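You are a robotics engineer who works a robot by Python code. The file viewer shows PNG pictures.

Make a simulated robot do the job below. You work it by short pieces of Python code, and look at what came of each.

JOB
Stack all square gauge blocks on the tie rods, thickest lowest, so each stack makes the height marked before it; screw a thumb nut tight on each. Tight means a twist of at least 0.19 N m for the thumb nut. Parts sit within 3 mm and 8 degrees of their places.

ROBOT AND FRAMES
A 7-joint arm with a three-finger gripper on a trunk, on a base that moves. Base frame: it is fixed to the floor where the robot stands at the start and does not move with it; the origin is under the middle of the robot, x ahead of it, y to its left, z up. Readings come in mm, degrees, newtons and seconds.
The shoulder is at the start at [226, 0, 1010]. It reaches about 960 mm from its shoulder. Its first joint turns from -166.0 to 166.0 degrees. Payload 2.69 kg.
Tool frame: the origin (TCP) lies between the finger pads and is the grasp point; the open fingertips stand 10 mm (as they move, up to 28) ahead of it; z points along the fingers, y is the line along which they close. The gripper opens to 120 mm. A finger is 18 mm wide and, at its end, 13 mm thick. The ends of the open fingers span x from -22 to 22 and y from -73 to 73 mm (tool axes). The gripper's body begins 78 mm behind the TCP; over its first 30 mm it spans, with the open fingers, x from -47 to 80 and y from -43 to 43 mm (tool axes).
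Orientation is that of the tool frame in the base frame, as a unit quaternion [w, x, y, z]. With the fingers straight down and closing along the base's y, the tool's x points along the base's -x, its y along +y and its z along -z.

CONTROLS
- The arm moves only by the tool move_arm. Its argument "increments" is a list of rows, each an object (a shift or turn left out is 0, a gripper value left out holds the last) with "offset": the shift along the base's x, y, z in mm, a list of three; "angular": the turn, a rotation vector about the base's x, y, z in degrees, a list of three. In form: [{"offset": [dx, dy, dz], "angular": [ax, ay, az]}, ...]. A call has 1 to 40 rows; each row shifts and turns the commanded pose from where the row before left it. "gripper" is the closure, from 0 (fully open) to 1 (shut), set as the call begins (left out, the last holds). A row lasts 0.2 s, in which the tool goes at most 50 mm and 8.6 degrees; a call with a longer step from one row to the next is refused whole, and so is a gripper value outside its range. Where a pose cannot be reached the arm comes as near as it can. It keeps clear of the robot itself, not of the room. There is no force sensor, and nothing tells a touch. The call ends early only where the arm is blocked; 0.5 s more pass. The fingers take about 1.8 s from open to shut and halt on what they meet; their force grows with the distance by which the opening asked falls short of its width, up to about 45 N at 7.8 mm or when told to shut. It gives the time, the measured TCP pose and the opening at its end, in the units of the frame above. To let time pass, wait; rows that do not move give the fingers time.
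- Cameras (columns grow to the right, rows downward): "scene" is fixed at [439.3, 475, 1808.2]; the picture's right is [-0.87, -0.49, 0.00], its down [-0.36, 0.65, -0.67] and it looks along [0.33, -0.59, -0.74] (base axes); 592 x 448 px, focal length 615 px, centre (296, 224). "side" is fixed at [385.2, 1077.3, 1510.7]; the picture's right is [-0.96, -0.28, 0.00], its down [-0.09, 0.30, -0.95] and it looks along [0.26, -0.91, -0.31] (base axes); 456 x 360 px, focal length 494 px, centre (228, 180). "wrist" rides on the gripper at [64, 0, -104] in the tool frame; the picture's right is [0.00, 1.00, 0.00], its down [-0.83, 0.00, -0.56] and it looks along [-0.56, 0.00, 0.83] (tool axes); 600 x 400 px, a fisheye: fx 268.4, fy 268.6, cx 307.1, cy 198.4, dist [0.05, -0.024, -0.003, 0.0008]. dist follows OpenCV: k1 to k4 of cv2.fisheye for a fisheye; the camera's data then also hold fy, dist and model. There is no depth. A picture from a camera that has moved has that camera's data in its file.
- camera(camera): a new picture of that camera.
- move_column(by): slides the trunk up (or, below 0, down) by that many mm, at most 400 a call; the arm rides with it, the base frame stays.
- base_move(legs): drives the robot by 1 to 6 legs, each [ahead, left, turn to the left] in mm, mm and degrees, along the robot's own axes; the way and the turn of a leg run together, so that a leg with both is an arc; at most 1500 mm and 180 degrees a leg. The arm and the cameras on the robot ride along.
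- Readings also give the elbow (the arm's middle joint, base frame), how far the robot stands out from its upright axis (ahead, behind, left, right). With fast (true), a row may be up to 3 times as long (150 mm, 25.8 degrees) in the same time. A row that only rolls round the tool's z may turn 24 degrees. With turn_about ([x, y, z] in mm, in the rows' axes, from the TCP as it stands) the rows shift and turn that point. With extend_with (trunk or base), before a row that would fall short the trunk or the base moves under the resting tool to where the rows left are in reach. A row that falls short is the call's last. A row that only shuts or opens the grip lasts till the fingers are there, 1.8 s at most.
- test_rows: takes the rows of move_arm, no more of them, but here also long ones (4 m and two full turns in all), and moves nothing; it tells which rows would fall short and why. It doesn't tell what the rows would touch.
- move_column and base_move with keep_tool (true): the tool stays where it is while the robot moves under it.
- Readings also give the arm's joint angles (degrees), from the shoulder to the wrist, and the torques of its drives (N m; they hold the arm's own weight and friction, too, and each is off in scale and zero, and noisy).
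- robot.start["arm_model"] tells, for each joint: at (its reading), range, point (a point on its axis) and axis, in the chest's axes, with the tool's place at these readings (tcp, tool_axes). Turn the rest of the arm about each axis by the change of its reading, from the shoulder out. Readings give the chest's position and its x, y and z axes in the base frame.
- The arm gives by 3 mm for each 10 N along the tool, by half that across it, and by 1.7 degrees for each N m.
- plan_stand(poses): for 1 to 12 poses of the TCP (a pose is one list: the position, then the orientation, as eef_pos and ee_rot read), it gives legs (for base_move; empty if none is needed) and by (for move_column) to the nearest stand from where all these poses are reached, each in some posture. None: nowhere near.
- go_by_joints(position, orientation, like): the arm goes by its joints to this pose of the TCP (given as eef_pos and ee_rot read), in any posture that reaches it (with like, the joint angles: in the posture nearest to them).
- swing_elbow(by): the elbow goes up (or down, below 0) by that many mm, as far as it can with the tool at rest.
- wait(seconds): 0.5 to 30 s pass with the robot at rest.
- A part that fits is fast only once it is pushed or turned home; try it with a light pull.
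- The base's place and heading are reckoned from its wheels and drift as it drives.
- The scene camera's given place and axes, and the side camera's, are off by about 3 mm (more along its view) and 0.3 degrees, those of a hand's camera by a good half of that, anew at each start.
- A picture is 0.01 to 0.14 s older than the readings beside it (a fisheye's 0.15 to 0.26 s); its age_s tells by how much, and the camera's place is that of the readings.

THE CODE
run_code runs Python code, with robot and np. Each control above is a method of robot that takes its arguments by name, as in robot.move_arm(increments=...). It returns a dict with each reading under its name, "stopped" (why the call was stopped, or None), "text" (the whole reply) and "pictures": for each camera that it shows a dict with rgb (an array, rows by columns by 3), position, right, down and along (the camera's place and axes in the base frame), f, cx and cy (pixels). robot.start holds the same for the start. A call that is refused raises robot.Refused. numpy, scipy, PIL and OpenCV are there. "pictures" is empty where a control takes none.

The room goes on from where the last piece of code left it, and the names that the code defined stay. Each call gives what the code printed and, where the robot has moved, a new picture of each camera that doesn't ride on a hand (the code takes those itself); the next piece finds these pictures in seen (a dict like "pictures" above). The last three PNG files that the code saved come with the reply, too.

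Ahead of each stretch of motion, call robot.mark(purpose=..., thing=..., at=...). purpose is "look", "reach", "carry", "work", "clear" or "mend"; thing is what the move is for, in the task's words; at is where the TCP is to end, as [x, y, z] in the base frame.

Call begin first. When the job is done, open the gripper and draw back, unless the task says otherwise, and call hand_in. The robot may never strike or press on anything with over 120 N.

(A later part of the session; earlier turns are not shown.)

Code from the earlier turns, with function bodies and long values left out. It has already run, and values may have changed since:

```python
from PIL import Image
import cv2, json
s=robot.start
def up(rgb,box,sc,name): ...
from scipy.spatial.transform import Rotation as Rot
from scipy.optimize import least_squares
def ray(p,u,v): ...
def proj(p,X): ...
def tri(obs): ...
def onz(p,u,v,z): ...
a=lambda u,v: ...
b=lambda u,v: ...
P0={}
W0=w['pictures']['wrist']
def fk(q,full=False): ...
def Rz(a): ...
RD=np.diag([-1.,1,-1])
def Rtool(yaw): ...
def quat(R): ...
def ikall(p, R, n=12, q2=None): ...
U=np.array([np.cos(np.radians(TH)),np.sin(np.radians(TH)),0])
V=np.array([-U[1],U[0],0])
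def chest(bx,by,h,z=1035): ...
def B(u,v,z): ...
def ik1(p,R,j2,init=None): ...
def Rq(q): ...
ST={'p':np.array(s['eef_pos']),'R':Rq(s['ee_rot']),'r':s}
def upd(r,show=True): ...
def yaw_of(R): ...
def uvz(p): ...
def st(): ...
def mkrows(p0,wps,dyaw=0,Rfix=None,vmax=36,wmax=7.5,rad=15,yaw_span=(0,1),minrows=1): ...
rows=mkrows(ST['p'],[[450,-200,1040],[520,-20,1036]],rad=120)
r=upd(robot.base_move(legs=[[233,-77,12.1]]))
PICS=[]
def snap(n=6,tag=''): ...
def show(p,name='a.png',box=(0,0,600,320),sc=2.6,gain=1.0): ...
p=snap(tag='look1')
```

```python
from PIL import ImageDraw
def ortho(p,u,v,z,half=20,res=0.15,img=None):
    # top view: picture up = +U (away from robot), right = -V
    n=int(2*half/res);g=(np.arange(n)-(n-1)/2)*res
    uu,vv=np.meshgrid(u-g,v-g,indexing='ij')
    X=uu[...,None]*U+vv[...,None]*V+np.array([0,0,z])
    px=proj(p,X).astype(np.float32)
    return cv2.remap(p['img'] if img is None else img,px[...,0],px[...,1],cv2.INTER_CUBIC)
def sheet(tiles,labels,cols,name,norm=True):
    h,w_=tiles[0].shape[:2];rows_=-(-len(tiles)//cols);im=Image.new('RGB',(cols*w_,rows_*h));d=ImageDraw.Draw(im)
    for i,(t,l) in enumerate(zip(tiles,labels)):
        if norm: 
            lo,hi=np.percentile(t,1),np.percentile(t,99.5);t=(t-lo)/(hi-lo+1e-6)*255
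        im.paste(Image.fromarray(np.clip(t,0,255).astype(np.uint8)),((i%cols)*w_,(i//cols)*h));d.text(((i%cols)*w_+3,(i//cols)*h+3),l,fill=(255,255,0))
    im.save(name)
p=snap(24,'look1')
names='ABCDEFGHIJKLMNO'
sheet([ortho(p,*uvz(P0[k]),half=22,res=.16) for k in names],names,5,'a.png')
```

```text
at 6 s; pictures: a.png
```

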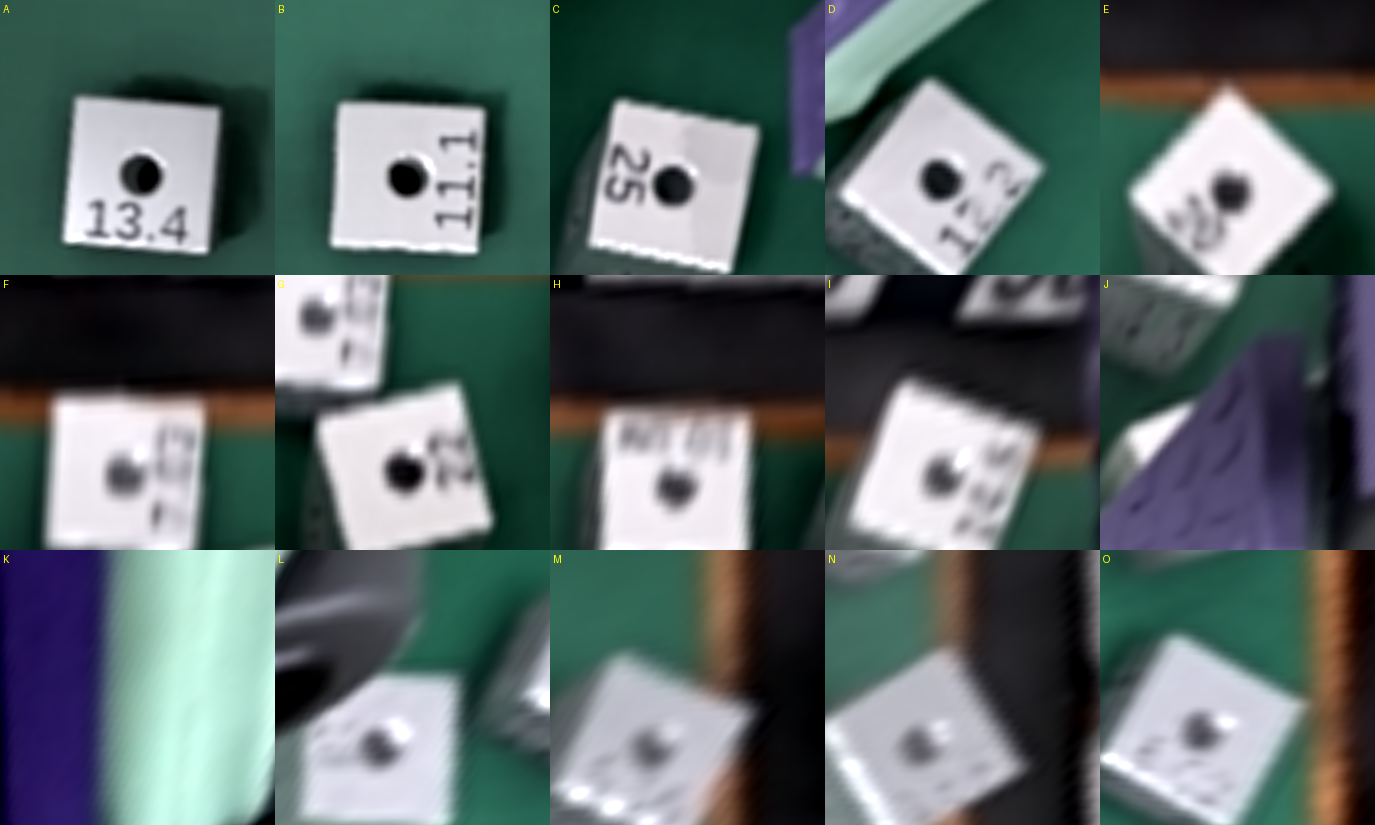

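```python
CMD={'p':ST['p'].copy(),'yaw':12.8}
TRK=[]
def go(wps,yaw=None,grip=None,quiet=False,pre=0,post=0,**kw):
    # wps: list of (u,v,z)
    W=[B(*x) for x in wps];dy=0 if yaw is None else yaw-CMD['yaw']
    rows=[{}]*0+[{'offset':[0,0,0]}]*pre+mkrows(CMD['p'],W,dy,**kw)+[{'offset':[0,0,0]}]*post
    for i in range(0,len(rows),40):
        args={'increments':rows[i:i+40]}
        if grip is not None and i==0: args['gripper']=float(grip)
        r=upd(robot.move_arm(**args),False)
        if r['stopped']: break
    if r['stopped']:
        print('STOPPED',r['text']);CMD['p']=ST['p'].copy();CMD['yaw']=CMD['yaw']+((yaw_of(ST['R'])-CMD['yaw']+180)%360-180)
    else:
        CMD['p']=W[-1];CMD['yaw']+=dy
    TRK.append((CMD['p'].copy(),CMD['yaw'],ST['p'].copy(),ST['R'].copy(),r))
    if not quiet: st();print('   read-cmd',uvz(ST['p']-CMD['p']).round(1))
    if r['stopped']: raise RuntimeError('stopped')
    return r
def mark(pu,th,at): robot.mark(purpose=pu,thing=th,at=[float(round(x,1)) for x in B(*at)])
PICS[-1]['cp']=CMD['p'].copy();PICS[-1]['cyaw']=CMD['yaw'];L1=PICS[-1]
mark('look','markings on the gauge blocks',(815,-300,1042))
go([(815,-300,1042)],grip=0.63)
L2=snap(24,'look2');show(L2,'b.png')
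sheet([ortho(L2,*(uvz(P0[k])+[-7,0,0]),half=22,res=.16) for k in names],names,5,'a.png')
```

```text
t 8.1 uvz [ 815.1 -300.6 1041.7] yaw 12.9 tilt [0.13 0.1 ] w 44.4 q [-30, 115, 71, 106, 60, 100, 98] elb [735.0, 39.0, 1201.0] ch 1035.4 
   read-cmd [ 0.1 -0.6 -0.3]
at 8 s; pictures: scene, side, b.png, a.png
```

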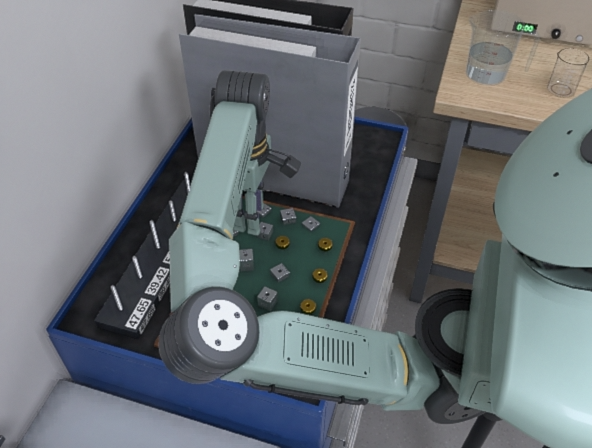

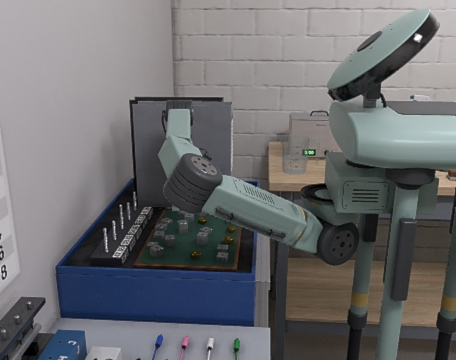

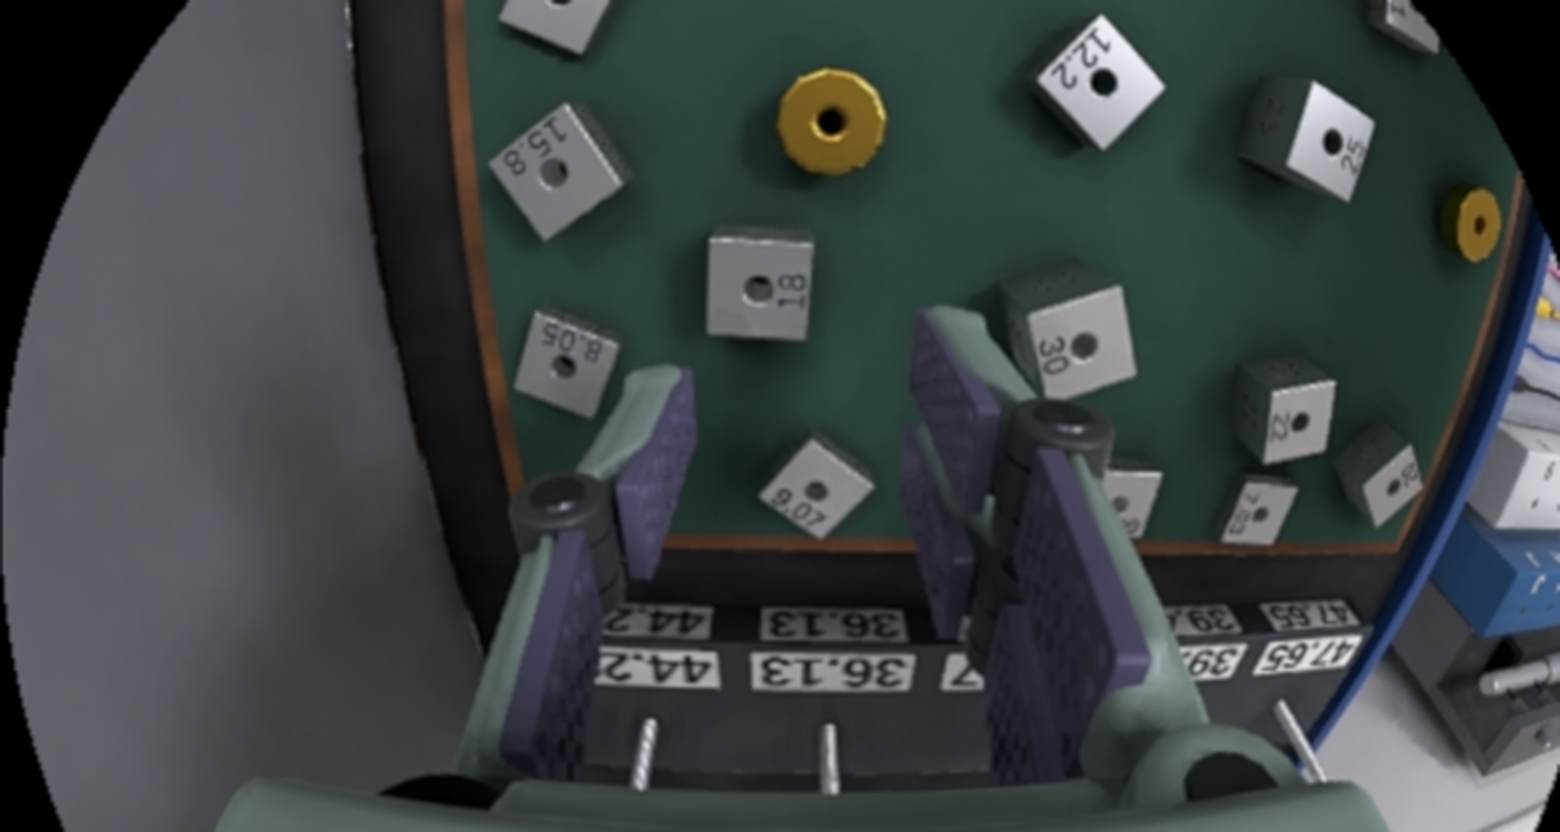

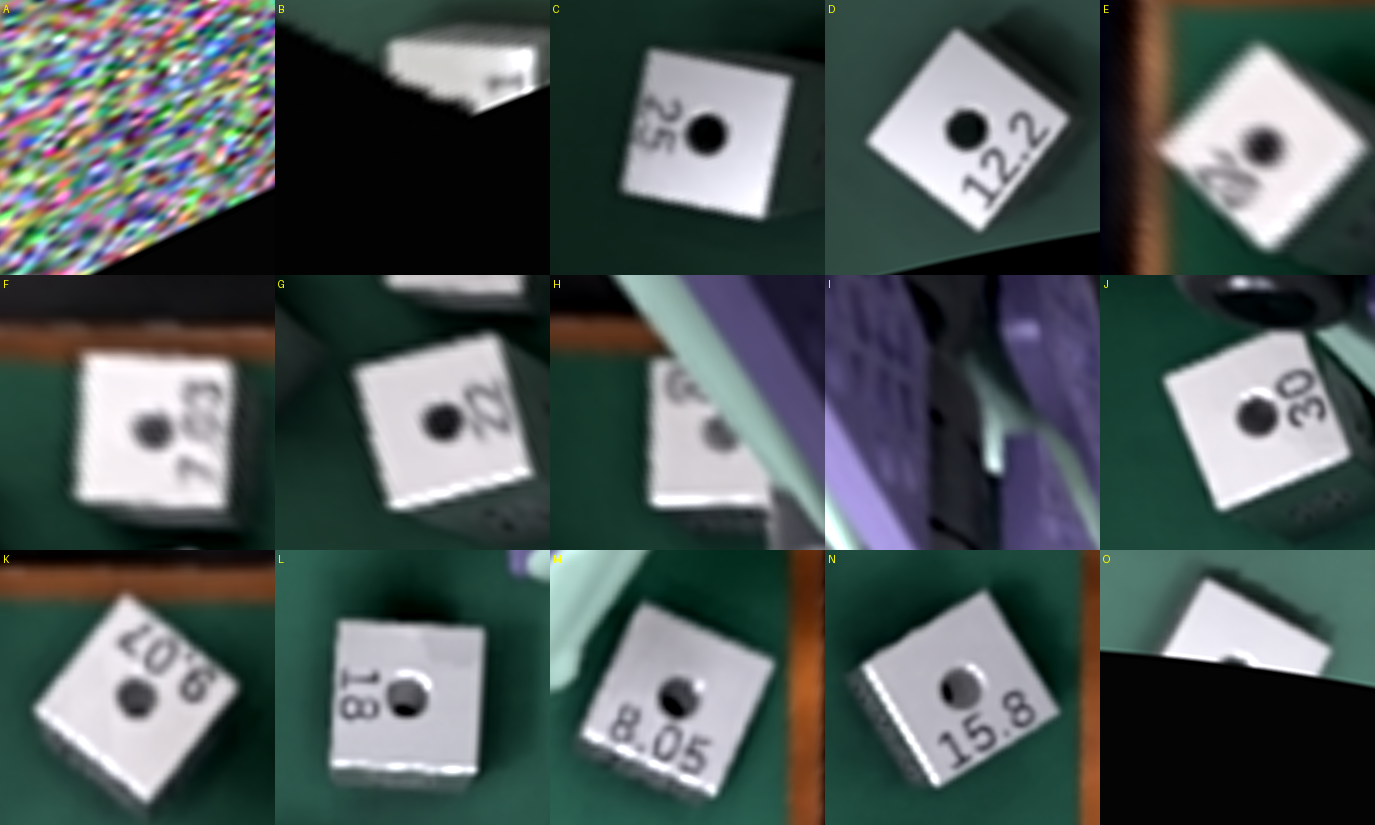

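```python
from scipy.ndimage import map_coordinates, gaussian_filter1d
TK=dict(A=13.4,B=11.1,C=25,D=12.2,E=20,F=7.03,G=22,H=10.09,I=14.6,J=30,K=9.07,L=18,M=8.05,N=15.8,O=6.02)
STACK={1:'CIM',2:'EAO',3:'JNK',4:'LBF',5:'GDH'}
for k,v in STACK.items(): print(k,round(sum(TK[c] for c in v),2))
YW0=dict(A=-4,B=-2,C=-11,D=-41,E=-45,F=-3,G=14,H=-1,I=-21,J=21,K=-39,L=-3,M=-25,N=32,O=-29)
def Buv(X): 
    X=np.asarray(X,float);return X[...,0:1]*U+X[...,1:2]*V+X[...,2:3]*np.array([0,0,1.])
def gray(p,ch=None):
    im=p['img']
    return im[...,0]*.5+im[...,2]*.5 if ch is None else im@np.array(ch)
def samp(g,px): return map_coordinates(g,[px[...,1],px[...,0]],order=3,mode='nearest')
def sq_edges(p,u,v,z,yaw,h=12.05,rng=2.0,sides=range(4),g=None,span=9.5):
    # returns list of (side,t,pixel,strength)
    g=gray(p) if g is None else g;out=[]
    d=np.arange(-rng,rng+.01,.05)
    for k in sides:
        a_=np.radians(yaw+90*k);n=np.array([np.cos(a_),np.sin(a_),0]);t=np.array([-n[1],n[0],0])
        for tt in np.linspace(-span,span,9):
            X=np.array([u,v,z])+(h+d)[:,None,None]*n+(tt+np.array([-.8,0,.8]))[None,:,None]*t
            pr=samp(g,proj(p,Buv(X))).mean(1);gr=-np.gradient(gaussian_filter1d(pr,3));i=np.argmax(gr)
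            if 1<i<len(d)-2: out.append((k,tt,proj(p,Buv(X[i,1])),gr[i]*20))
    return out
def fit_sq(p,u,v,z,yaw,h=12.05,it=3,rng0=3.5,**kw):
    for rng in [rng0,1.5,1.0][:it]:
        E=sq_edges(p,u,v,z,yaw,h,rng,**kw)
        P=np.array([uvz(onz(p,*e[2],z))[:2] for e in E]);ks=np.array([e[0] for e in E])
        def f(x):
            a_=np.radians(x[2]+90*ks);return np.r_[(P[:,0]-x[0])*np.cos(a_)+(P[:,1]-x[1])*np.sin(a_)-x[3],(x[3]-12.05)*.3]
        r=least_squares(f,[u,v,yaw,h],loss='soft_l1',f_scale=.15);u,v,yaw,h=r.x
    return np.array([u,v,yaw,h]),float(np.median(np.abs(r.fun))),E
ZM=968.5
off1=dict(A=(-6,-1),B=(-6.5,1),C=(-8,2),D=(-7,3),E=(-8.5,1),F=(-10,2),G=(-9.5,1),H=(-12,2),I=(-11,3),L=(-10,5),M=(-10,5),N=(-9,7),O=(-7,6))
off2=dict(C=(-6.5,-3),D=(-6,-1),E=(-8.5,-4),F=(-10,-3),G=(-8.5,-4),J=(-7.5,-3),K=(-8.5,0),L=(-9,1),M=(-9,1),N=(-7.5,0))
FIT={}
for nm,p,off in(('L1',L1,off1),('L2',L2,off2)):
    for k,o in off.items():
        c=uvz(P0[k]);x,res,E=fit_sq(p,c[0]+o[0],c[1]+o[1],ZM+TK[k],YW0[k]);FIT[nm,k]=(x,E)
        print(nm,k,x.round(2),round(res,2),len(E))
```

```text
1 47.65
2 39.42
3 54.87
4 36.13
5 44.29
L1 A [683.1  -82.05  -4.85  11.77] 0.06 36
L1 B [ 687.48 -130.01   -2.86   11.9 ] 0.06 36
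L1 C [ 740.06 -169.31  -11.06   11.85] 0.06 36
L1 D [ 739.15 -229.38  -38.17   11.9 ] 0.08 36
L1 E [839.97 -95.42 -43.29  11.96] 0.03 36
L1 F [ 860.82 -141.37   -3.74   12.15] 0.15 36
L1 G [ 818.72 -152.96   14.51   11.95] 0.07 36
L1 H [ 856.51 -200.26   -0.86   12.08] 0.2 36
L1 I [ 857.72 -240.23  -20.57   12.11] 0.13 36
L1 L [ 792.91 -307.64   -3.27   11.91] 0.19 36
L1 M [ 815.84 -360.6   -23.95   12.1 ] 0.19 36
L1 N [ 764.3  -354.54   31.3    12.24] 0.39 36
L1 O [ 720.97 -353.89  -29.19   12.09] 0.08 36
L2 C [ 741.19 -174.11  -11.34   11.65] 0.04 36
L2 D [ 740.27 -233.68  -38.21   11.68] 0.03 36
L2 E [ 840.12 -100.85  -43.56   12.01] 0.12 36
L2 F [ 860.91 -146.2    -3.15   11.91] 0.04 36
L2 G [ 819.26 -157.78   14.33   11.88] 0.06 36
L2 J [ 800.45 -236.47   22.42   11.72] 0.06 36
L2 K [ 854.39 -296.38  -38.35   11.92] 0.09 36
L2 L [ 794.14 -311.55   -3.32   11.8 ] 0.06 36
L2 M [ 817.01 -363.95  -24.32   11.93] 0.09 36
L2 N [ 765.59 -358.37   31.31   11.84] 0.04 36
at 8 s; pictures: none, as the robot has not moved
```

```python
def camR(p): return np.stack([p['right'],p['down'],p['along']],1)
def orth(R):
    a_,_,b_=np.linalg.svd(R);return a_@b_
for p in (W0,L1,L2):
    tp=p.get('tp',np.array(s['eef_pos']));tR=p.get('tR',RD)
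    print((tR.T@(p['position']-tp)).round(2),(tR.T@camR(p)).round(4).tolist())
def grid(p,box,sc,name=None,gain=1.3):
    im=Image.fromarray(np.clip(p['img']*gain,0,255).astype(np.uint8)).crop(box);im=im.resize((int(im.width*sc),int(im.height*sc)),Image.BICUBIC);d=ImageDraw.Draw(im)
    for x in range(-(-box[0]//10)*10,box[2],10):
        X=(x-box[0]+.5)*sc;d.line([(X,0),(X,6)],fill=(255,255,0));d.text((X-8,7),str(x),fill=(255,255,0))
    for y in range(-(-box[1]//10)*10,box[3],10):
        Y=(y-box[1]+.5)*sc;d.line([(0,Y),(6,Y)],fill=(255,255,0));d.text((7,Y-5),str(y),fill=(255,255,0))
    if name: im.save(name)
    return im
grid(L2,(220,105,400,255),7,'a.png',1.6)
i1=grid(L1,(120,125,220,275),7,gain=1.6);i2=grid(L1,(405,125,505,275),7,gain=1.6);im=Image.new('RGB',(1400,1050));im.paste(i1,(0,0));im.paste(i2,(700,0));im.save('b.png')
```

```text
[  64.5   -1.6 -102.9] [[0.0047, -0.8314, -0.5557], [1.0, 0.0042, 0.0021], [0.0005, -0.5557, 0.8314]]
[  64.68    0.2  -104.2 ] [[0.0034, -0.8305, -0.5571], [0.9999, 0.0029, 0.0017], [0.0002, -0.5571, 0.8304]]
[  64.32   -1.29 -103.54] [[0.0028, -0.8312, -0.5559], [1.0, 0.0027, 0.001], [0.0008, -0.556, 0.8312]]
at 8 s; pictures: a.png, b.png
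```

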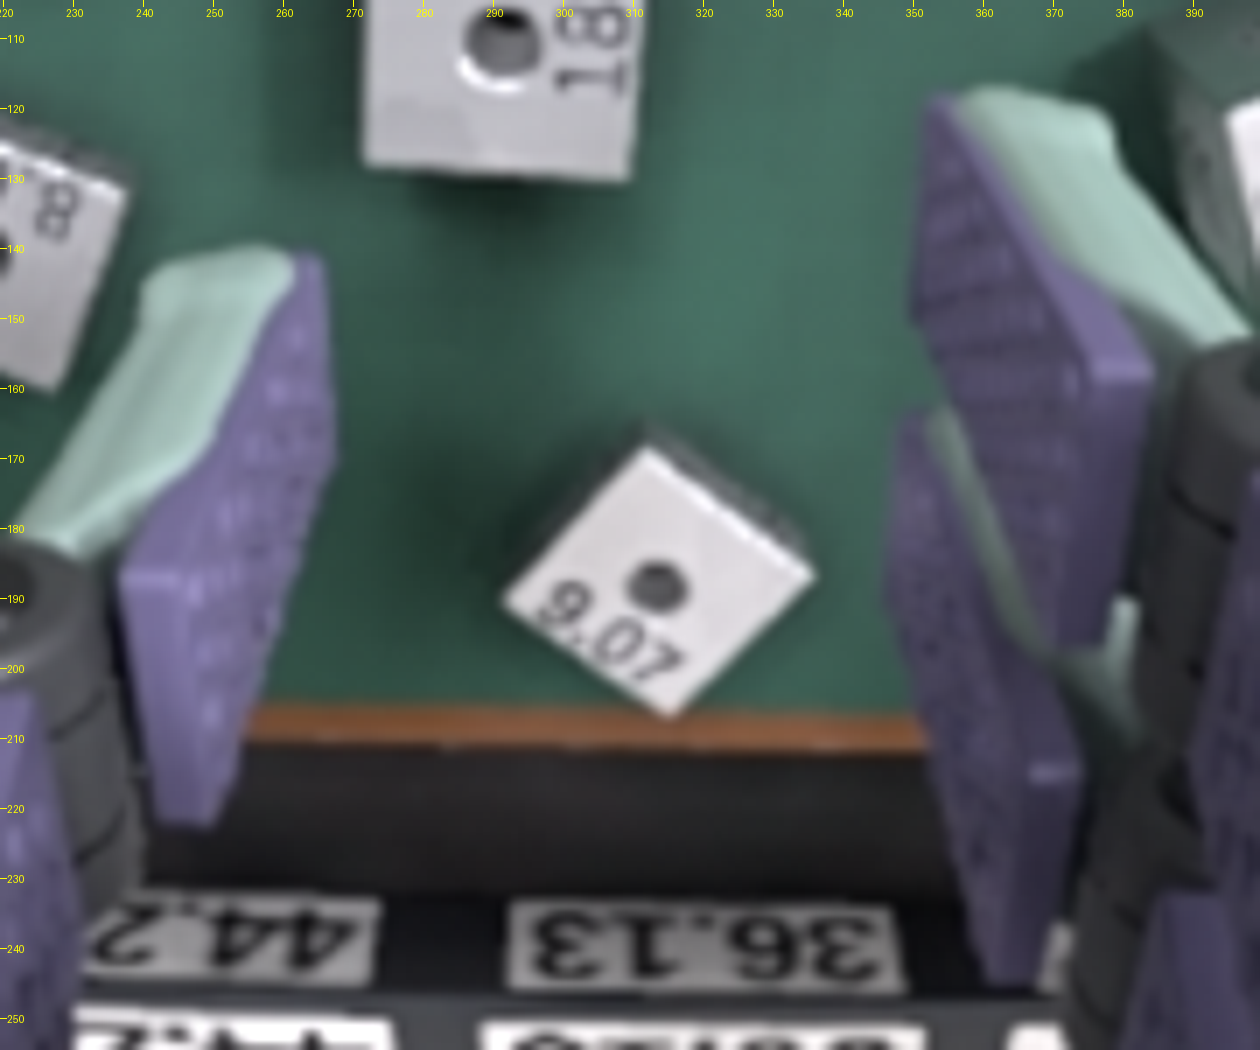

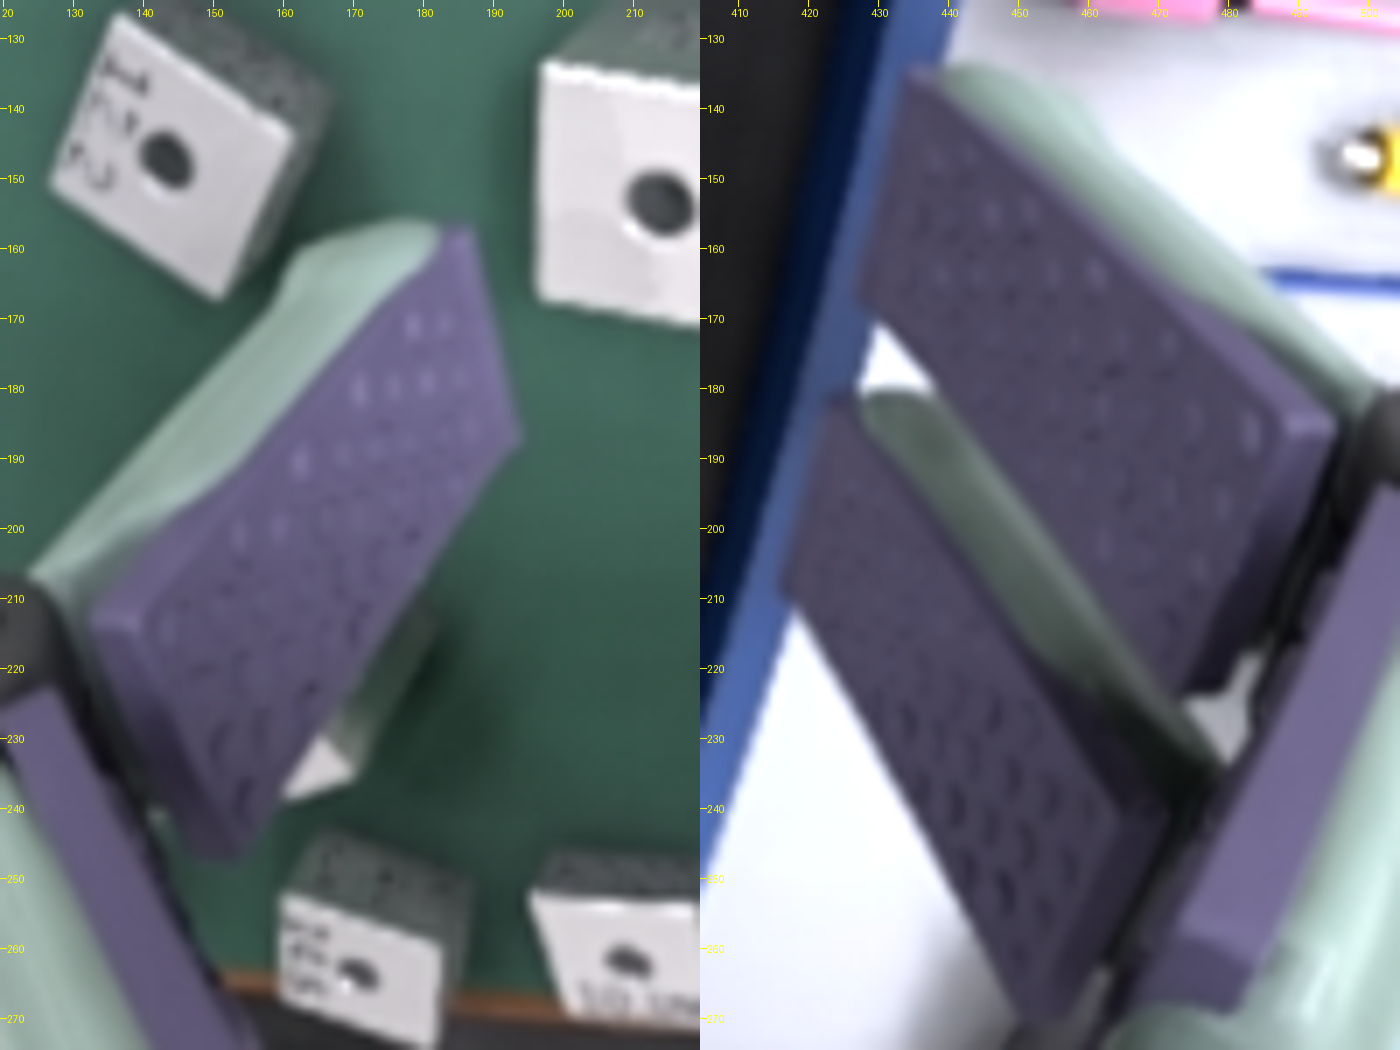

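```python
RC0=orth(np.array([[0.0036,-0.8310,-0.5562],[1,0.0033,0.0016],[0.0005,-0.5562,0.8310]]));TC0=np.array([64.5,-0.9,-103.5])
def mkcam(pos,R,base=None):
    c={k:L1[k] for k in('f','fy','cx','cy','dist','model')} if base is None else dict(base)
    c.update(position=np.array(pos,float),right=R[:,0],down=R[:,1],along=R[:,2]);return c
fo=[(119.6,[(187,157),(194,187),(433.5,134),(426.5,167),(422,181),(415.5,209)]),(44.4,[(265.5,141),(267.5,169),(351.5,118.5),(349.5,150),(347.5,163.5),(345.5,190)])]
def f(x,pr=True):
    c=mkcam(TC0+x[:3],Rot.from_rotvec(np.radians(x[3:6])).as_matrix()@RC0);res=[]
    for j,(w_,px) in enumerate(fo):
        z=x[6+j];h=w_/2+x[8];a_=x[9];b_=x[10]
        X=np.array([[a_,-h,z],[-a_,-h,z],[b_+a_,h,z],[b_-a_,h,z],[-b_+a_,h,z],[-b_-a_,h,z]])
        res.append(((proj(c,X)-px)/.5).ravel())
    return np.r_[np.concatenate(res),x[:3]/1.7,x[3:6]/.2,(x[6]-10)/.5,x[8]/.5,(x[9]-9)/1,(x[10]-13)/.5]
r_=least_squares(f,[0,0,0,0,0,0,10,26,0,9,13]);print(r_.x.round(2),r_.fun.round(1))
print(np.sqrt(np.diag(np.linalg.inv(r_.jac.T@r_.jac))).round(2))
# scene
def ba(views,x0=None):
    keys=sorted({k for (n,k) in FIT if n in views});vn=list(views)
    def unpack(x):
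        cams={}
        for i,n in enumerate(vn):
            p=views[n];d=x[6*i:6*i+6];cams[n]=mkcam(p['position']+d[:3],Rot.from_rotvec(np.radians(d[3:])).as_matrix()@orth(camR(p)))
        o=6*len(vn);return cams,x[o:o+5],x[o+5:].reshape(-1,3)
    OB={}
    for (n,k),(xx,E) in FIT.items():
        if n in views: OB[n,k]=(np.array([e[0] for e in E]),np.array([e[1] for e in E]),np.array([e[2] for e in E]))
    def f(x):
        cams,g,bl=unpack(x);res=[]
        for (n,k),(ks,ts,px) in OB.items():
            u,v,yw=bl[keys.index(k)];z=g[0]+g[1]*(u-780)/100+g[2]*(v+220)/100+TK[k];a_=np.radians(yw+90*ks)
            N=np.stack([np.cos(a_),np.sin(a_),0*a_],1);T=np.stack([-np.sin(a_),np.cos(a_),0*a_],1);X=np.array([u,v,z])+g[3]*N+ts[:,None]*T
            p0=proj(cams[n],Buv(X));tt=proj(cams[n],Buv(X+T*.5))-p0;nn=np.stack([tt[:,1],-tt[:,0]],1);nn/=np.linalg.norm(nn,axis=1)[:,None]
            nn*=np.sign(((proj(cams[n],Buv(X+N*.5))-p0)*nn).sum(1))[:,None]
            res.append((((px-p0)*nn).sum(1)-g[4])/.4)
        d=x[:6*len(vn)].reshape(-1,6)
        return np.r_[np.concatenate(res),(d[:,:3]/.8).ravel(),(d[:,3:]/.15).ravel(),g[1]/.2,g[2]/.2]
    x0=np.r_[np.zeros(6*len(vn)),964.5,0,0,12,0,np.concatenate([[FIT[n,k][0][:3] for n in vn if (n,k) in FIT][0] for k in keys])]
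    r=least_squares(f,x0,loss='soft_l1',x_scale='jac');cams,g,bl=unpack(r.x)
    print('cam d',r.x[:6*len(vn)].reshape(-1,6).round(2),'g',g.round(2),'res',np.median(np.abs(r.fun))*.4)
    return cams,g,dict(zip(keys,bl))
cams,g_,BL=ba({'L1':L1,'L2':L2})
for k in BL: print(k,BL[k].round(1))
```

```text
[-2.79  0.57 -1.41  0.11 -0.07 -0.17 10.12 28.62  0.27  8.79 13.01] [-0.   0.1 -0.2  0.2 -0.1  0.9 -0.7 -0.3  1.1  0.4 -0.5 -0.9  0.1 -0.1
  0.3  2.   0.3 -0.5 -0.8 -1.2  0.8 -0.4 -0.3  0.1 -1.6  0.3 -0.8  0.6
 -0.4 -0.8  0.2  0.5 -0.2  0. ]
[0.45 0.5  0.68 0.17 0.19 0.11 0.48 0.65 0.19 0.09 0.12]
cam d [[ 0.21 -0.33 -0.1  -0.02  0.13  0.04]
 [-0.21  0.33  0.1   0.26  0.12 -0.04]] g [ 9.6605e+02 -9.0000e-02  1.0000e-02  1.1750e+01  3.5000e-01] res 0.10537523479389926
A [683.  -82.   -4.8]
B [ 687.5 -130.6   -2.8]
C [ 740.8 -170.4  -11.1]
D [ 739.8 -231.3  -38.2]
E [841.9 -95.4 -43.5]
F [ 862.8 -142.    -3.6]
G [ 820.5 -153.7   14.4]
H [ 858.5 -201.6   -0.9]
I [ 859.8 -242.   -20.6]
J [ 801.2 -234.1   22.3]
K [ 855.6 -295.2  -38.5]
L [ 794.5 -310.6   -3.3]
M [ 817.5 -363.6  -24.3]
N [ 765.4 -358.    31.3]
O [ 721.5 -357.3  -29.1]
at 8 s; pictures: none, as the robot has not moved
```

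```python
HE=r_.x[:6].copy();RC=Rot.from_rotvec(np.radians(HE[3:])).as_matrix()@RC0;TC=TC0+HE[:3]
def tool_of(p):
    Rt=orth(camR(p))@RC0.T;return p['position']-Rt@TC0,Rt
def cam_from_tool(tp,Rt,base=None): return mkcam(tp+Rt@TC,Rt@RC,base)
def fixcam(p): return cam_from_tool(*tool_of(p),p)
L1c,L2c=fixcam(L1),fixcam(L2)
cams,g_,BL=ba({'L1':L1c,'L2':L2c});ZM=g_[0]
for n,p in (('L1',L1),('L2',L2)): cams[n]['img']=p['img']
c1,c2=cams['L1'],cams['L2']
for k in BL: print(k,BL[k].round(1),end='; ')
print()
print('n5',uvz(tri([(c1,234/2.6-.5,441/2.6-.5),(c2,832/2.6-.5,121/2.6-.5)])[0]),'n1',uvz(tri([(c1,894/2.6-.5,407/2.6-.5),(c2,1480/2.6-.5,225/2.6-.5)])[0]))
for uv in [(352,20),(372,220),(420,450),(478,640)]: print('binder',uvz(onz(c2,uv[0]/2.6,uv[1]/2.6,962)).round(1))
ct=mkcam(TC,RC)
for uv in [(95,300),(200,303),(410,303),(520,301),(75,330),(545,330)]: print('body',onz(ct,*uv,-78).round(1))
for uv in [(651,720),(828,726),(1280,703)]: print('rod base',uvz(onz(c2,uv[0]/2.6-.5,uv[1]/2.6-.5,979)).round(1))
NU={'n1':(894,407),'n2':(518,117),'n3':(291,155),'n4':(141,233),'n5':(234,441)}
NU={k:uvz(onz(c1,v[0]/2.6-.5,v[1]/2.6-.5,ZM+11)) for k,v in NU.items()};print(NU)
sheet([ortho(c1,*NU[k],half=20,res=.13) for k in NU]+[ortho(c2,*NU[k],half=20,res=.13) for k in ('n5','n1')],list(NU)+['n5','n1'],4,'a.png')
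```

```text
cam d [[-0.   -0.48 -0.15  0.05  0.21  0.02]
 [ 0.    0.48  0.15  0.32  0.19 -0.05]] g [ 9.6749e+02 -7.0000e-02 -4.0000e-02  1.1750e+01  3.5000e-01] res 0.10590680711518373
A [685.5 -81.5  -4.7]; B [ 690.1 -130.1   -2.7]; C [ 743.5 -169.8  -11. ]; D [ 742.7 -230.7  -38.1]; E [844.4 -94.5 -43.3]; F [ 865.5 -141.1   -3.4]; G [ 823.1 -152.9   14.5]; H [ 8.613e+02 -2.006e+02 -7.000e-01]; I [ 862.7 -241.1  -20.4]; J [ 804.1 -233.4   22.5]; K [ 858.7 -294.3  -38.3]; L [ 797.6 -309.8   -3.2]; M [ 820.8 -362.8  -24.2]; N [ 768.7 -357.3   31.4]; O [ 724.7 -356.7  -29. ]; 
n5 [ 758.44806541 -293.83663856  981.01228383] n1 [749.57041305 -86.34195991 981.47866869]
binder [ 719.3 -421.5  962. ]
binder [ 778.  -421.9  962. ]
binder [ 853.5 -422.4  962. ]
binder [ 938. -423.  962.]
body [ 13.9 -51.  -78. ]
body [ 19.9 -20.1 -78. ]
body [ 20.5  18.9 -78. ]
body [ 14.4  51.  -78. ]
body [-11.9 -80.3 -78. ]
body [-12.   84.7 -78. ]
rod base [ 958.7 -353.   979. ]
rod base [ 959.9 -286.5  979. ]
rod base [961.8 -83.7 979. ]
{'n1': array([750.74344602, -85.94630281, 978.49050018]), 'n2': array([ 676.21671006, -177.20452678,  978.49050018]), 'n3': array([ 675.35155267, -244.72420798,  978.49050018]), 'n4': array([ 685.10360007, -314.88328542,  978.49050018]), 'n5': array([ 759.75626224, -296.64386224,  978.49050018])}
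at 8 s; pictures: a.png
```

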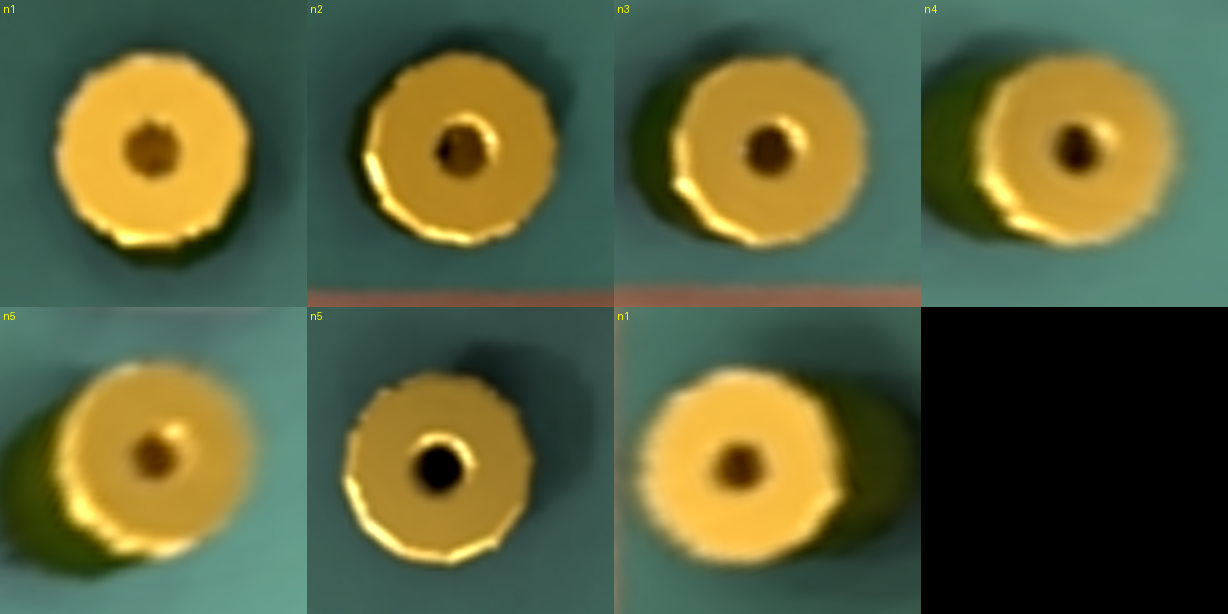

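```python
np.set_printoptions(suppress=True,linewidth=170)
ZN=981.2
NU={'n1':(894,407),'n2':(518,117),'n3':(291,155),'n4':(141,233),'n5':(234,441)}
NU={k:uvz(onz(c1,v[0]/2.6-.5,v[1]/2.6-.5,ZN)) for k,v in NU.items()};print(NU)
def R2(a): a=np.radians(a);return np.array([[np.cos(a),-np.sin(a)],[np.sin(a),np.cos(a)]])
def outline(P,step=.5):
    o=[]
    for i in range(len(P)):
        a_,b_=P[i],P[(i+1)%len(P)];n=int(np.linalg.norm(b_-a_)/step)+1;o+=[a_+(b_-a_)*t for t in np.arange(n)/n]
    return np.array(o)
def shape(k):
    if k in NU: t=np.linspace(0,2*np.pi,100);return NU[k][:2]+12.2*np.c_[np.cos(t),np.sin(t)]
    return outline(BL[k][:2]+np.array([[1,1],[-1,1],[-1,-1],[1,-1]])*12.05@R2(BL[k][2]).T)
def boxd(P,x0,x1,y0,y1):
    dx=np.maximum(x0-P[:,0],P[:,0]-x1);dy=np.maximum(y0-P[:,1],P[:,1]-y1)
    return np.where((dx>0)&(dy>0),np.hypot(dx,dy),np.maximum(dx,dy)).min()
def clear(k,ry,left,w_=34,tipz=0):
    c=(NU[k] if k in NU else BL[k])[:2];best=(99,None)
    for j in left:
        if j==k or (TK.get(j,13.7)<tipz-3): continue
        P=(shape(j)-c)@R2(ry);P[:,0]*=-1
        d=min(boxd(P,-9,9,-w_/2-14,-w_/2),boxd(P,-22,22,w_/2,w_/2+14))
        if d<best[0]: best=(round(d,1),j)
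    G=np.array([[28,43],[28,-43],[-28,43],[-28,-43],[-47,22],[-47,-22],[82,20],[82,-20]])*[-1,1]
    return best,round((c+G@R2(ry).T)[:,1].min()+422)
left=set(names)|set(NU)
for k in names:
    y=BL[k][2];print(k,TK[k],[(round(ry),*clear(k,ry,left)) for ry in (y-90,y,y+90,y+180) if -70<ry<200])
```

```text
{'n1': array([749.50822067, -86.37424062, 981.2       ]), 'n2': array([ 676.20250827, -176.13731736,  981.2       ]), 'n3': array([ 675.35152536, -242.55077647,  981.2       ]), 'n4': array([ 684.94379816, -311.56038873,  981.2       ]), 'n5': array([ 758.37337363, -293.61979476,  981.2       ])}
A 13.4 [(-5, (np.float64(5.0), 'B'), 295), (85, (np.float64(19.5), 'B'), 257), (175, (np.float64(4.6), 'B'), 295)]
B 11.1 [(-3, (np.float64(3.7), 'n2'), 248), (87, (np.float64(13.0), 'n2'), 209), (177, (np.float64(3.4), 'n2'), 248)]
C 25 [(-11, (np.float64(12.7), 'D'), 205), (79, (np.float64(15.4), 'B'), 168), (169, (np.float64(12.7), 'D'), 205)]
D 12.2 [(-38, (np.float64(10.3), 'C'), 140), (52, (np.float64(14.2), 'C'), 114), (142, (np.float64(16.9), 'C'), 125)]
E 20 [(-43, (np.float64(15.1), 'G'), 277), (47, (np.float64(6.4), 'F'), 254), (137, (np.float64(8.3), 'F'), 257)]
F 7.03 [(-3, (np.float64(-1.0), 'E'), 236), (87, (np.float64(-3.4), 'G'), 198), (177, (np.float64(4.4), 'G'), 236)]
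G 22 [(15, (np.float64(9.9), 'E'), 220), (105, (np.float64(-2.1), 'F'), 185), (195, (np.float64(10.0), 'H'), 220)]
H 10.09 [(-1, (np.float64(-5.3), 'I'), 178), (89, (np.float64(12.0), 'I'), 139), (179, (np.float64(-6.0), 'I'), 178)]
I 14.6 [(-20, (np.float64(-6.3), 'H'), 131), (70, (np.float64(-0.0), 'H'), 97), (160, (np.float64(-2.9), 'H'), 131)]
J 30 [(-68, (np.float64(8.0), 'I'), 137), (22, (np.float64(17.2), 'D'), 138), (112, (np.float64(8.2), 'D'), 105)]
K 9.07 [(-38, (np.float64(2.9), 'I'), 77), (52, (np.float64(8.7), 'I'), 51), (142, (np.float64(7.8), 'I'), 61)]
L 18 [(-3, (np.float64(6.1), 'n5'), 68), (87, (np.float64(-3.2), 'n5'), 29), (177, (np.float64(1.7), 'N'), 68)]
M 8.05 [(-24, (np.float64(5.4), 'L'), 8), (66, (np.float64(2.0), 'N'), -24), (156, (np.float64(11.7), 'N'), 7)]
N 15.8 [(-59, (np.float64(1.7), 'L'), 13), (31, (np.float64(-1.3), 'O'), 5), (121, (np.float64(-5.6), 'O'), -16)]
O 6.02 [(-29, (np.float64(0.6), 'N'), 14), (61, (np.float64(2.0), 'N'), -16), (151, (np.float64(13.3), 'N'), 8)]
at 8 s; pictures: none, as the robot has not moved
```

```python
TIP=28.3
LEFT=set(names)
def wclos(w_): return 1-w_/120.
VIEWS={'L1':L1,'L2':L2}
def addview(n,p,keys=None,quiet=False):
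    c=fixcam(p);VIEWS[n]=p
    for k in (keys or sorted(LEFT)):
        x0=BL[k];z=ZM+TK[k];px=proj(c,B(x0[0],x0[1],z))
        if not(40<px[0]<570 and 25<px[1]<280): continue
        try: x,res,E=fit_sq(c,x0[0],x0[1],z,x0[2],rng0=2.5)
        except Exception as e: continue
        ok=res<.13 and len(E)>=33 and min(e[3] for e in E)>8
        if not quiet: print(' ',k,'d',(x[:3]-x0).round(2),'h',x[3].round(2),'res',round(res,2),len(E),ok)
        if ok: FIT[n,k]=(x,E)
    tp,Rt=tool_of(p);print('  tool(cam)-cmd',uvz(tp-p['cp']).round(2),'yaw',round(yaw_of(Rt)-p['cyaw'],2),'tilt',np.degrees([Rt[:,2]@U,Rt[:,2]@V]).round(2))
    return c
mark('reach','gauge block 18',(*BL['L'][:2],ZM+5+TIP))
go([(*BL['L'][:2],1020)],yaw=12+BL['L'][2],grip=wclos(34),minrows=3)
p=snap(12,'preL');c=addview('preL',p);show(p,'a.png',sc=2)
```

```text
t 9.0 uvz [ 797.1 -310.4 1019.1] yaw 8.9 tilt [0.26 0.2 ] w 33.5 q [-30, 114, 72, 110, 61, 98, 98] elb [740.0, 43.0, 1190.0] ch 1035.4 
   read-cmd [-0.5 -0.6 -0.9]
  C d [ 0.13 -1.02 -0.65] h 11.8 res 0.06 27 False
  D d [-0.7  -3.03 -0.01] h 11.69 res 0.09 36 True
  E d [ 2.29 -2.36  1.04] h 12.02 res 0.24 29 False
  F d [-1.44  1.73 -0.26] h 11.69 res 0.15 31 False
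  G d [-2.54 -1.67 -0.79] h 11.95 res 0.1 35 False
  H d [-2.34  1.1  -3.18] h 12.13 res 0.15 31 False
  I d [-1.32 -1.39 -7.21] h 12.66 res 0.31 22 False
  J d [-1.76 -3.84 -0.33] h 11.8 res 0.04 36 True
  K d [1.14 1.59 2.44] h 12.1 res 0.26 30 False
  L d [-2.16 -2.91 -0.64] h 11.89 res 0.06 36 True
  M d [-0.13 -1.35 -0.72] h 13.73 res 0.16 31 False
  N d [-2.16 -2.4  -0.45] h 11.87 res 0.05 36 True
  O d [-1.72 -2.01 -0.53] h 11.8 res 0.05 35 True
  tool(cam)-cmd [ 0.6 -0.3 -1. ] yaw -0.08 tilt [0.09 0.14]
at 9 s; pictures: scene, side, a.png
```

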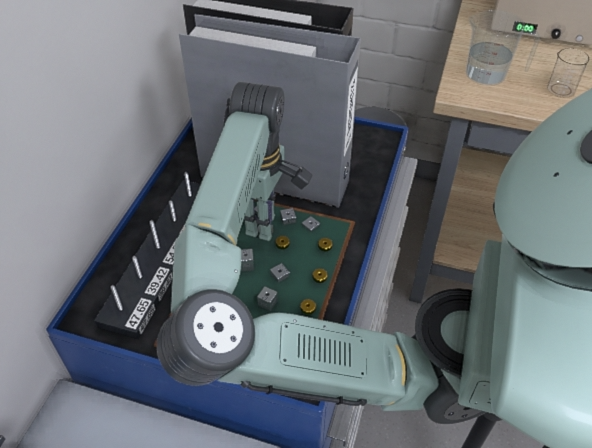

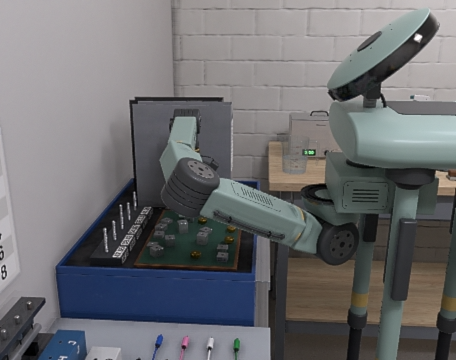

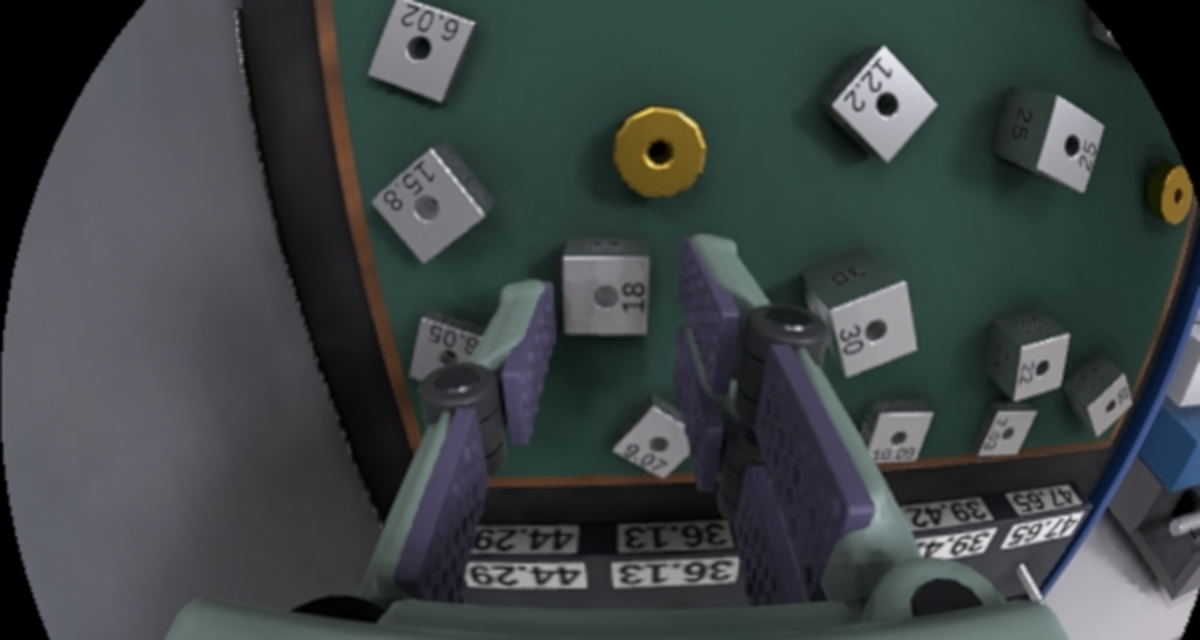

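```python
from scipy.sparse import lil_matrix
HH=11.75;EB=.35
def rect_res(cam,c3,yaw,hx,hy,ks,ts,px,eb):
    a_=np.radians(yaw+90*ks);N=np.stack([np.cos(a_),np.sin(a_),0*a_],1);T=np.stack([-np.sin(a_),np.cos(a_),0*a_],1)
    X=np.array(c3)+np.where(ks%2==0,hx,hy)[:,None]*N+ts[:,None]*T
    p0=proj(cam,Buv(X));tt=proj(cam,Buv(X+T*.5))-p0;nn=np.stack([tt[:,1],-tt[:,0]],1);nn/=np.linalg.norm(nn,axis=1)[:,None]
    nn*=np.sign(((proj(cam,Buv(X+N*.5))-p0)*nn).sum(1))[:,None]
    return ((px-p0)*nn).sum(1)-eb
def pert(p,d):
    # d: tool shift (u,v,z) and turn (deg, about u,v,z) on top of the reading
    tp,Rt=tool_of(p);return cam_from_tool(tp+Buv(d[:3]),Rot.from_rotvec(np.radians(Buv(d[3:]))).as_matrix()@Rt,p)
def ba2(vn,sp=2.0,sr=.5):
    keys=sorted({k for (n,k) in FIT if n in vn})
    OB={(n,k):tuple(np.array([e[i] for e in E]) for i in range(3)) for (n,k),(xx,E) in FIT.items() if n in vn}
    o=6*len(vn)
    def f(x):
        cams={n:pert(VIEWS[n],x[6*i:6*i+6]) for i,n in enumerate(vn)};g=x[o:o+3];bl=x[o+3:].reshape(-1,3);res=[]
        for (n,k),ob in OB.items():
            u,v,yw=bl[keys.index(k)];res.append(rect_res(cams[n],(u,v,g[0]+TK[k]),yw,g[1],g[1],*ob,g[2])/.4)
        d=x[:o].reshape(-1,6)
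        return np.r_[np.concatenate(res),(d[:,:3]/sp).ravel(),(d[:,3:]/sr).ravel()]
    x0=np.r_[np.zeros(o),ZM,HH,EB,np.concatenate([BL[k] for k in keys])]
    r=least_squares(f,x0,loss='soft_l1',x_scale='jac')
    for i,n in enumerate(vn): print(n,r.x[6*i:6*i+6].round(2))
    print('g',r.x[o:o+3].round(2),'res',np.median(np.abs(r.fun))*.4)
    return {n:r.x[6*i:6*i+6] for i,n in enumerate(vn)},r.x[o:o+3],dict(zip(keys,r.x[o+3:].reshape(-1,3)))
D_,g_,BL2=ba2(['L1','L2','preL'])
for k in BL2: print(k,BL2[k].round(1),end='; ')
for n in VIEWS: print(n,VIEWS[n]['q'])
```

```text
L1 [-0.05 -1.89 -0.75  0.07  0.17 -0.2 ]
L2 [-0.78  0.03 -0.25  0.39  0.2  -0.25]
preL [0.84 1.8  1.08 0.34 0.03 0.37]
g [968.03  11.66   0.39] res 0.11244769140763661
A [686.  -83.1  -4.9]; B [ 690.3 -131.5   -2.9]; C [ 743.3 -171.1  -11.2]; D [ 742.3 -231.6  -38.1]; E [843.9 -96.7 -43.5]; F [ 864.7 -143.    -3.7]; G [ 822.5 -154.6   14.3]; H [ 860.3 -202.3   -0.9]; I [ 861.6 -242.5  -20.7]; J [ 803.2 -234.7   22.3]; K [ 857.4 -295.4  -38.5]; L [ 796.5 -310.7   -3.5]; M [ 819.5 -363.6  -24.4]; N [ 767.7 -358.    31.3]; O [ 724.1 -357.2  -29.2]; L1 [-66.2, 107.3, 54.4, 127.9, 53.4, 104.8, 107.8]
L2 [-30.4, 115.4, 70.8, 105.9, 60.0, 99.8, 97.5]
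preL [-29.7, 113.9, 71.5, 110.3, 61.3, 97.7, 97.5]
at 9 s; pictures: none, as the robot has not moved
```

```python
for k in NU: NU[k]=NU[k]+[-.5,-1.0,.5]
BL=BL2;ZM,HH,EB=g_;ZN=NU['n1'][2]
def finger_mask(p):
    # True where the hand itself hides the room (by colour: violet pads, pale green links) plus the body
    im=cv2.GaussianBlur(p['img'],(0,0),.8);r,g,b_=im[...,0],im[...,1],im[...,2];S=im.sum(2)+1
    viol=((b_-g)/S>.065)&((r-g)/S>.005)
    pale=((g-r)/S>.04)&((g-r)/S<.095)&(g>125)
    m=cv2.morphologyEx((viol|pale).astype(np.uint8),cv2.MORPH_OPEN,np.ones((3,3),np.uint8));m[297:]=1
    yy,xx=np.mgrid[:400,:600];m[np.hypot(xx-307,yy-198)>295]=1;m[:2]=1
    return cv2.dilate(m,np.ones((5,5),np.uint8))>0
def rect_edges(cam,g,mask,c3,yaw,hx,hy,rng,sides=range(4),nx=9,ny=9,thr=10,inset=2.5):
    d=np.arange(-rng,rng+.01,.05);K=[];T_=[];PX=[]
    for k in sides:
        a_=np.radians(yaw+90*k);n=np.array([np.cos(a_),np.sin(a_),0]);t=np.array([-n[1],n[0],0]);h,l,m=(hx,hy,ny) if k%2==0 else (hy,hx,nx)
        tts=np.linspace(-l+inset,l-inset,m)
        X=np.array(c3)+(h+d)[None,:,None,None]*n+(tts[:,None,None]+np.array([-.8,0,.8])[None,None,:])[...,None]*t
        px=proj(cam,Buv(X));pr=map_coordinates(g,[px[...,1],px[...,0]],order=3,mode='nearest',prefilter=False).mean(2)
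        gr=-np.gradient(gaussian_filter1d(pr,3,axis=1),axis=1)*20
        for j in range(m):
            i=np.argmax(gr[j]);q=px[j,i,1]
            if 1<i<len(d)-2 and gr[j,i]>thr and 0<=q[0]<599 and 0<=q[1]<399 and not mask[int(q[1]+.5),int(q[0]+.5)]:
                K.append(k);T_.append(tts[j]);PX.append(q)
    return np.array(K,int),np.array(T_),np.array(PX).reshape(-1,2)
from scipy.ndimage import spline_filter
def prep(p):
    if 'g' not in p: p['g']=spline_filter(gray(p).astype(float));p['mask']=finger_mask(p)
LAB={}
def feats():
    F={k:((BL[k][0],BL[k][1],ZM+TK[k]),BL[k][2],HH,HH,EB) for k in LEFT}
    F.update(LAB);return F
def locate(p,d0=None,skip=(),quiet=False,rngs=(4,2,1.0,.8)):
    prep(p);d=np.zeros(6) if d0 is None else np.array(d0,float);F=feats()
    for rng in rngs:
        cam=pert(p,d);OB={}
        for k,(c3,yw,hx,hy,eb) in F.items():
            if k in skip: continue
            px=proj(cam,B(*c3))
            if not(20<px[0]<590 and 0<px[1]<295) or np.linalg.norm(B(*c3)-cam['position'])>300: continue
            ob=rect_edges(cam,p['g'],p['mask'],c3,yw,hx,hy,rng,ny=9 if hy<15 else 15)
            if len(ob[0])>=10: OB[k]=ob
        def f(x):
            cam=pert(p,x);return np.r_[np.concatenate([rect_res(cam,F[k][0],F[k][1],F[k][2],F[k][3],*ob,F[k][4]) for k,ob in OB.items()])/.3,x[:3]/2.,x[3:]/.4]
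        r=least_squares(f,d,loss='cauchy' if rng<3 else 'soft_l1');d=r.x
    p['d']=d;p['OB']=OB;p['cam']=pert(p,d);tp,Rt=tool_of(p);p['T']=uvz(tp)+d[:3];p['TR']=Rot.from_rotvec(np.radians(Buv(d[3:]))).as_matrix()@Rt
    p['dyaw']=(yaw_of(p['TR'])-p['cyaw']+180)%360-180;p['err']=p['T']-uvz(p['cp'])
    if not quiet: print('  loc',''.join(OB),'res %.2f'%(np.median(np.abs(r.fun))*.3),'true-read',d.round(2),'| true-cmd',p['err'].round(2),'dyaw %.2f'%p['dyaw'],'tilt',np.degrees([p['TR'][:,2]@U,p['TR'][:,2]@V]).round(2))
    return p
for n in VIEWS: locate(VIEWS[n])
p=VIEWS['preL']
tgt=np.array([*BL['L'][:2],ZM+5+TIP])-p['err']
go([tgt+[0,0,9],tgt],yaw=12+BL['L'][2]-p['dyaw'],minrows=3)
p=locate(snap(8,'atL'))
go([tgt],grip=wclos(18))
LEFT.discard('L');p=locate(snap(12,'gripL'));show(p,'a.png',box=(150,40,470,300),sc=3.5,gain=1.3)
```

```text
loc BILHAGDFCE res 0.09 true-read [-0.12 -1.85 -0.83  0.04  0.1  -0.22] | true-cmd [-0.2  -0.74 -0.06] dyaw -0.17 tilt [-0.04  0.06]
  loc JLHGNDFKMCE res 0.09 true-read [-0.81  0.   -0.25  0.42  0.16 -0.25] | true-cmd [-0.55 -1.1  -0.53] dyaw -0.23 tilt [-0.06  0.51]
  loc JOLHGNDFKMCE res 0.10 true-read [0.88 1.88 1.19 0.27 0.01 0.27] | true-cmd [1.49 1.58 0.19] dyaw 0.19 tilt [0.08 0.41]
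t 9.9 uvz [ 796.  -311.6 1001.5] yaw 8.4 tilt [0.14 0.21] w 33.5 q [-30, 113, 73, 112, 63, 96, 97] elb [741.0, 43.0, 1181.0] ch 1035.4 
   read-cmd [1.  0.7 0.4]
  loc JOLHGNDFKMCE res 0.10 true-read [-1.25  0.11  2.03  0.29  0.09 -0.24] | true-cmd [0.36 1.1  2.04] dyaw -0.12 tilt [0.07 0.43]
t 11.1 uvz [ 796.  -311.7 1001.5] yaw 8.4 tilt [0.14 0.21] w 24.0 q [-30, 113, 73, 112, 63, 96, 97] elb [741.0, 43.0, 1181.0] ch 1035.4 
   read-cmd [0.9 0.6 0.4]
  loc JOHGNDFKMCE res 0.09 true-read [-0.93  0.34 -1.39  0.26  0.13 -0.22] | true-cmd [ 0.63  1.15 -1.47] dyaw -0.11 tilt [0.02 0.42]
at 11 s; pictures: scene, side, a.png
```

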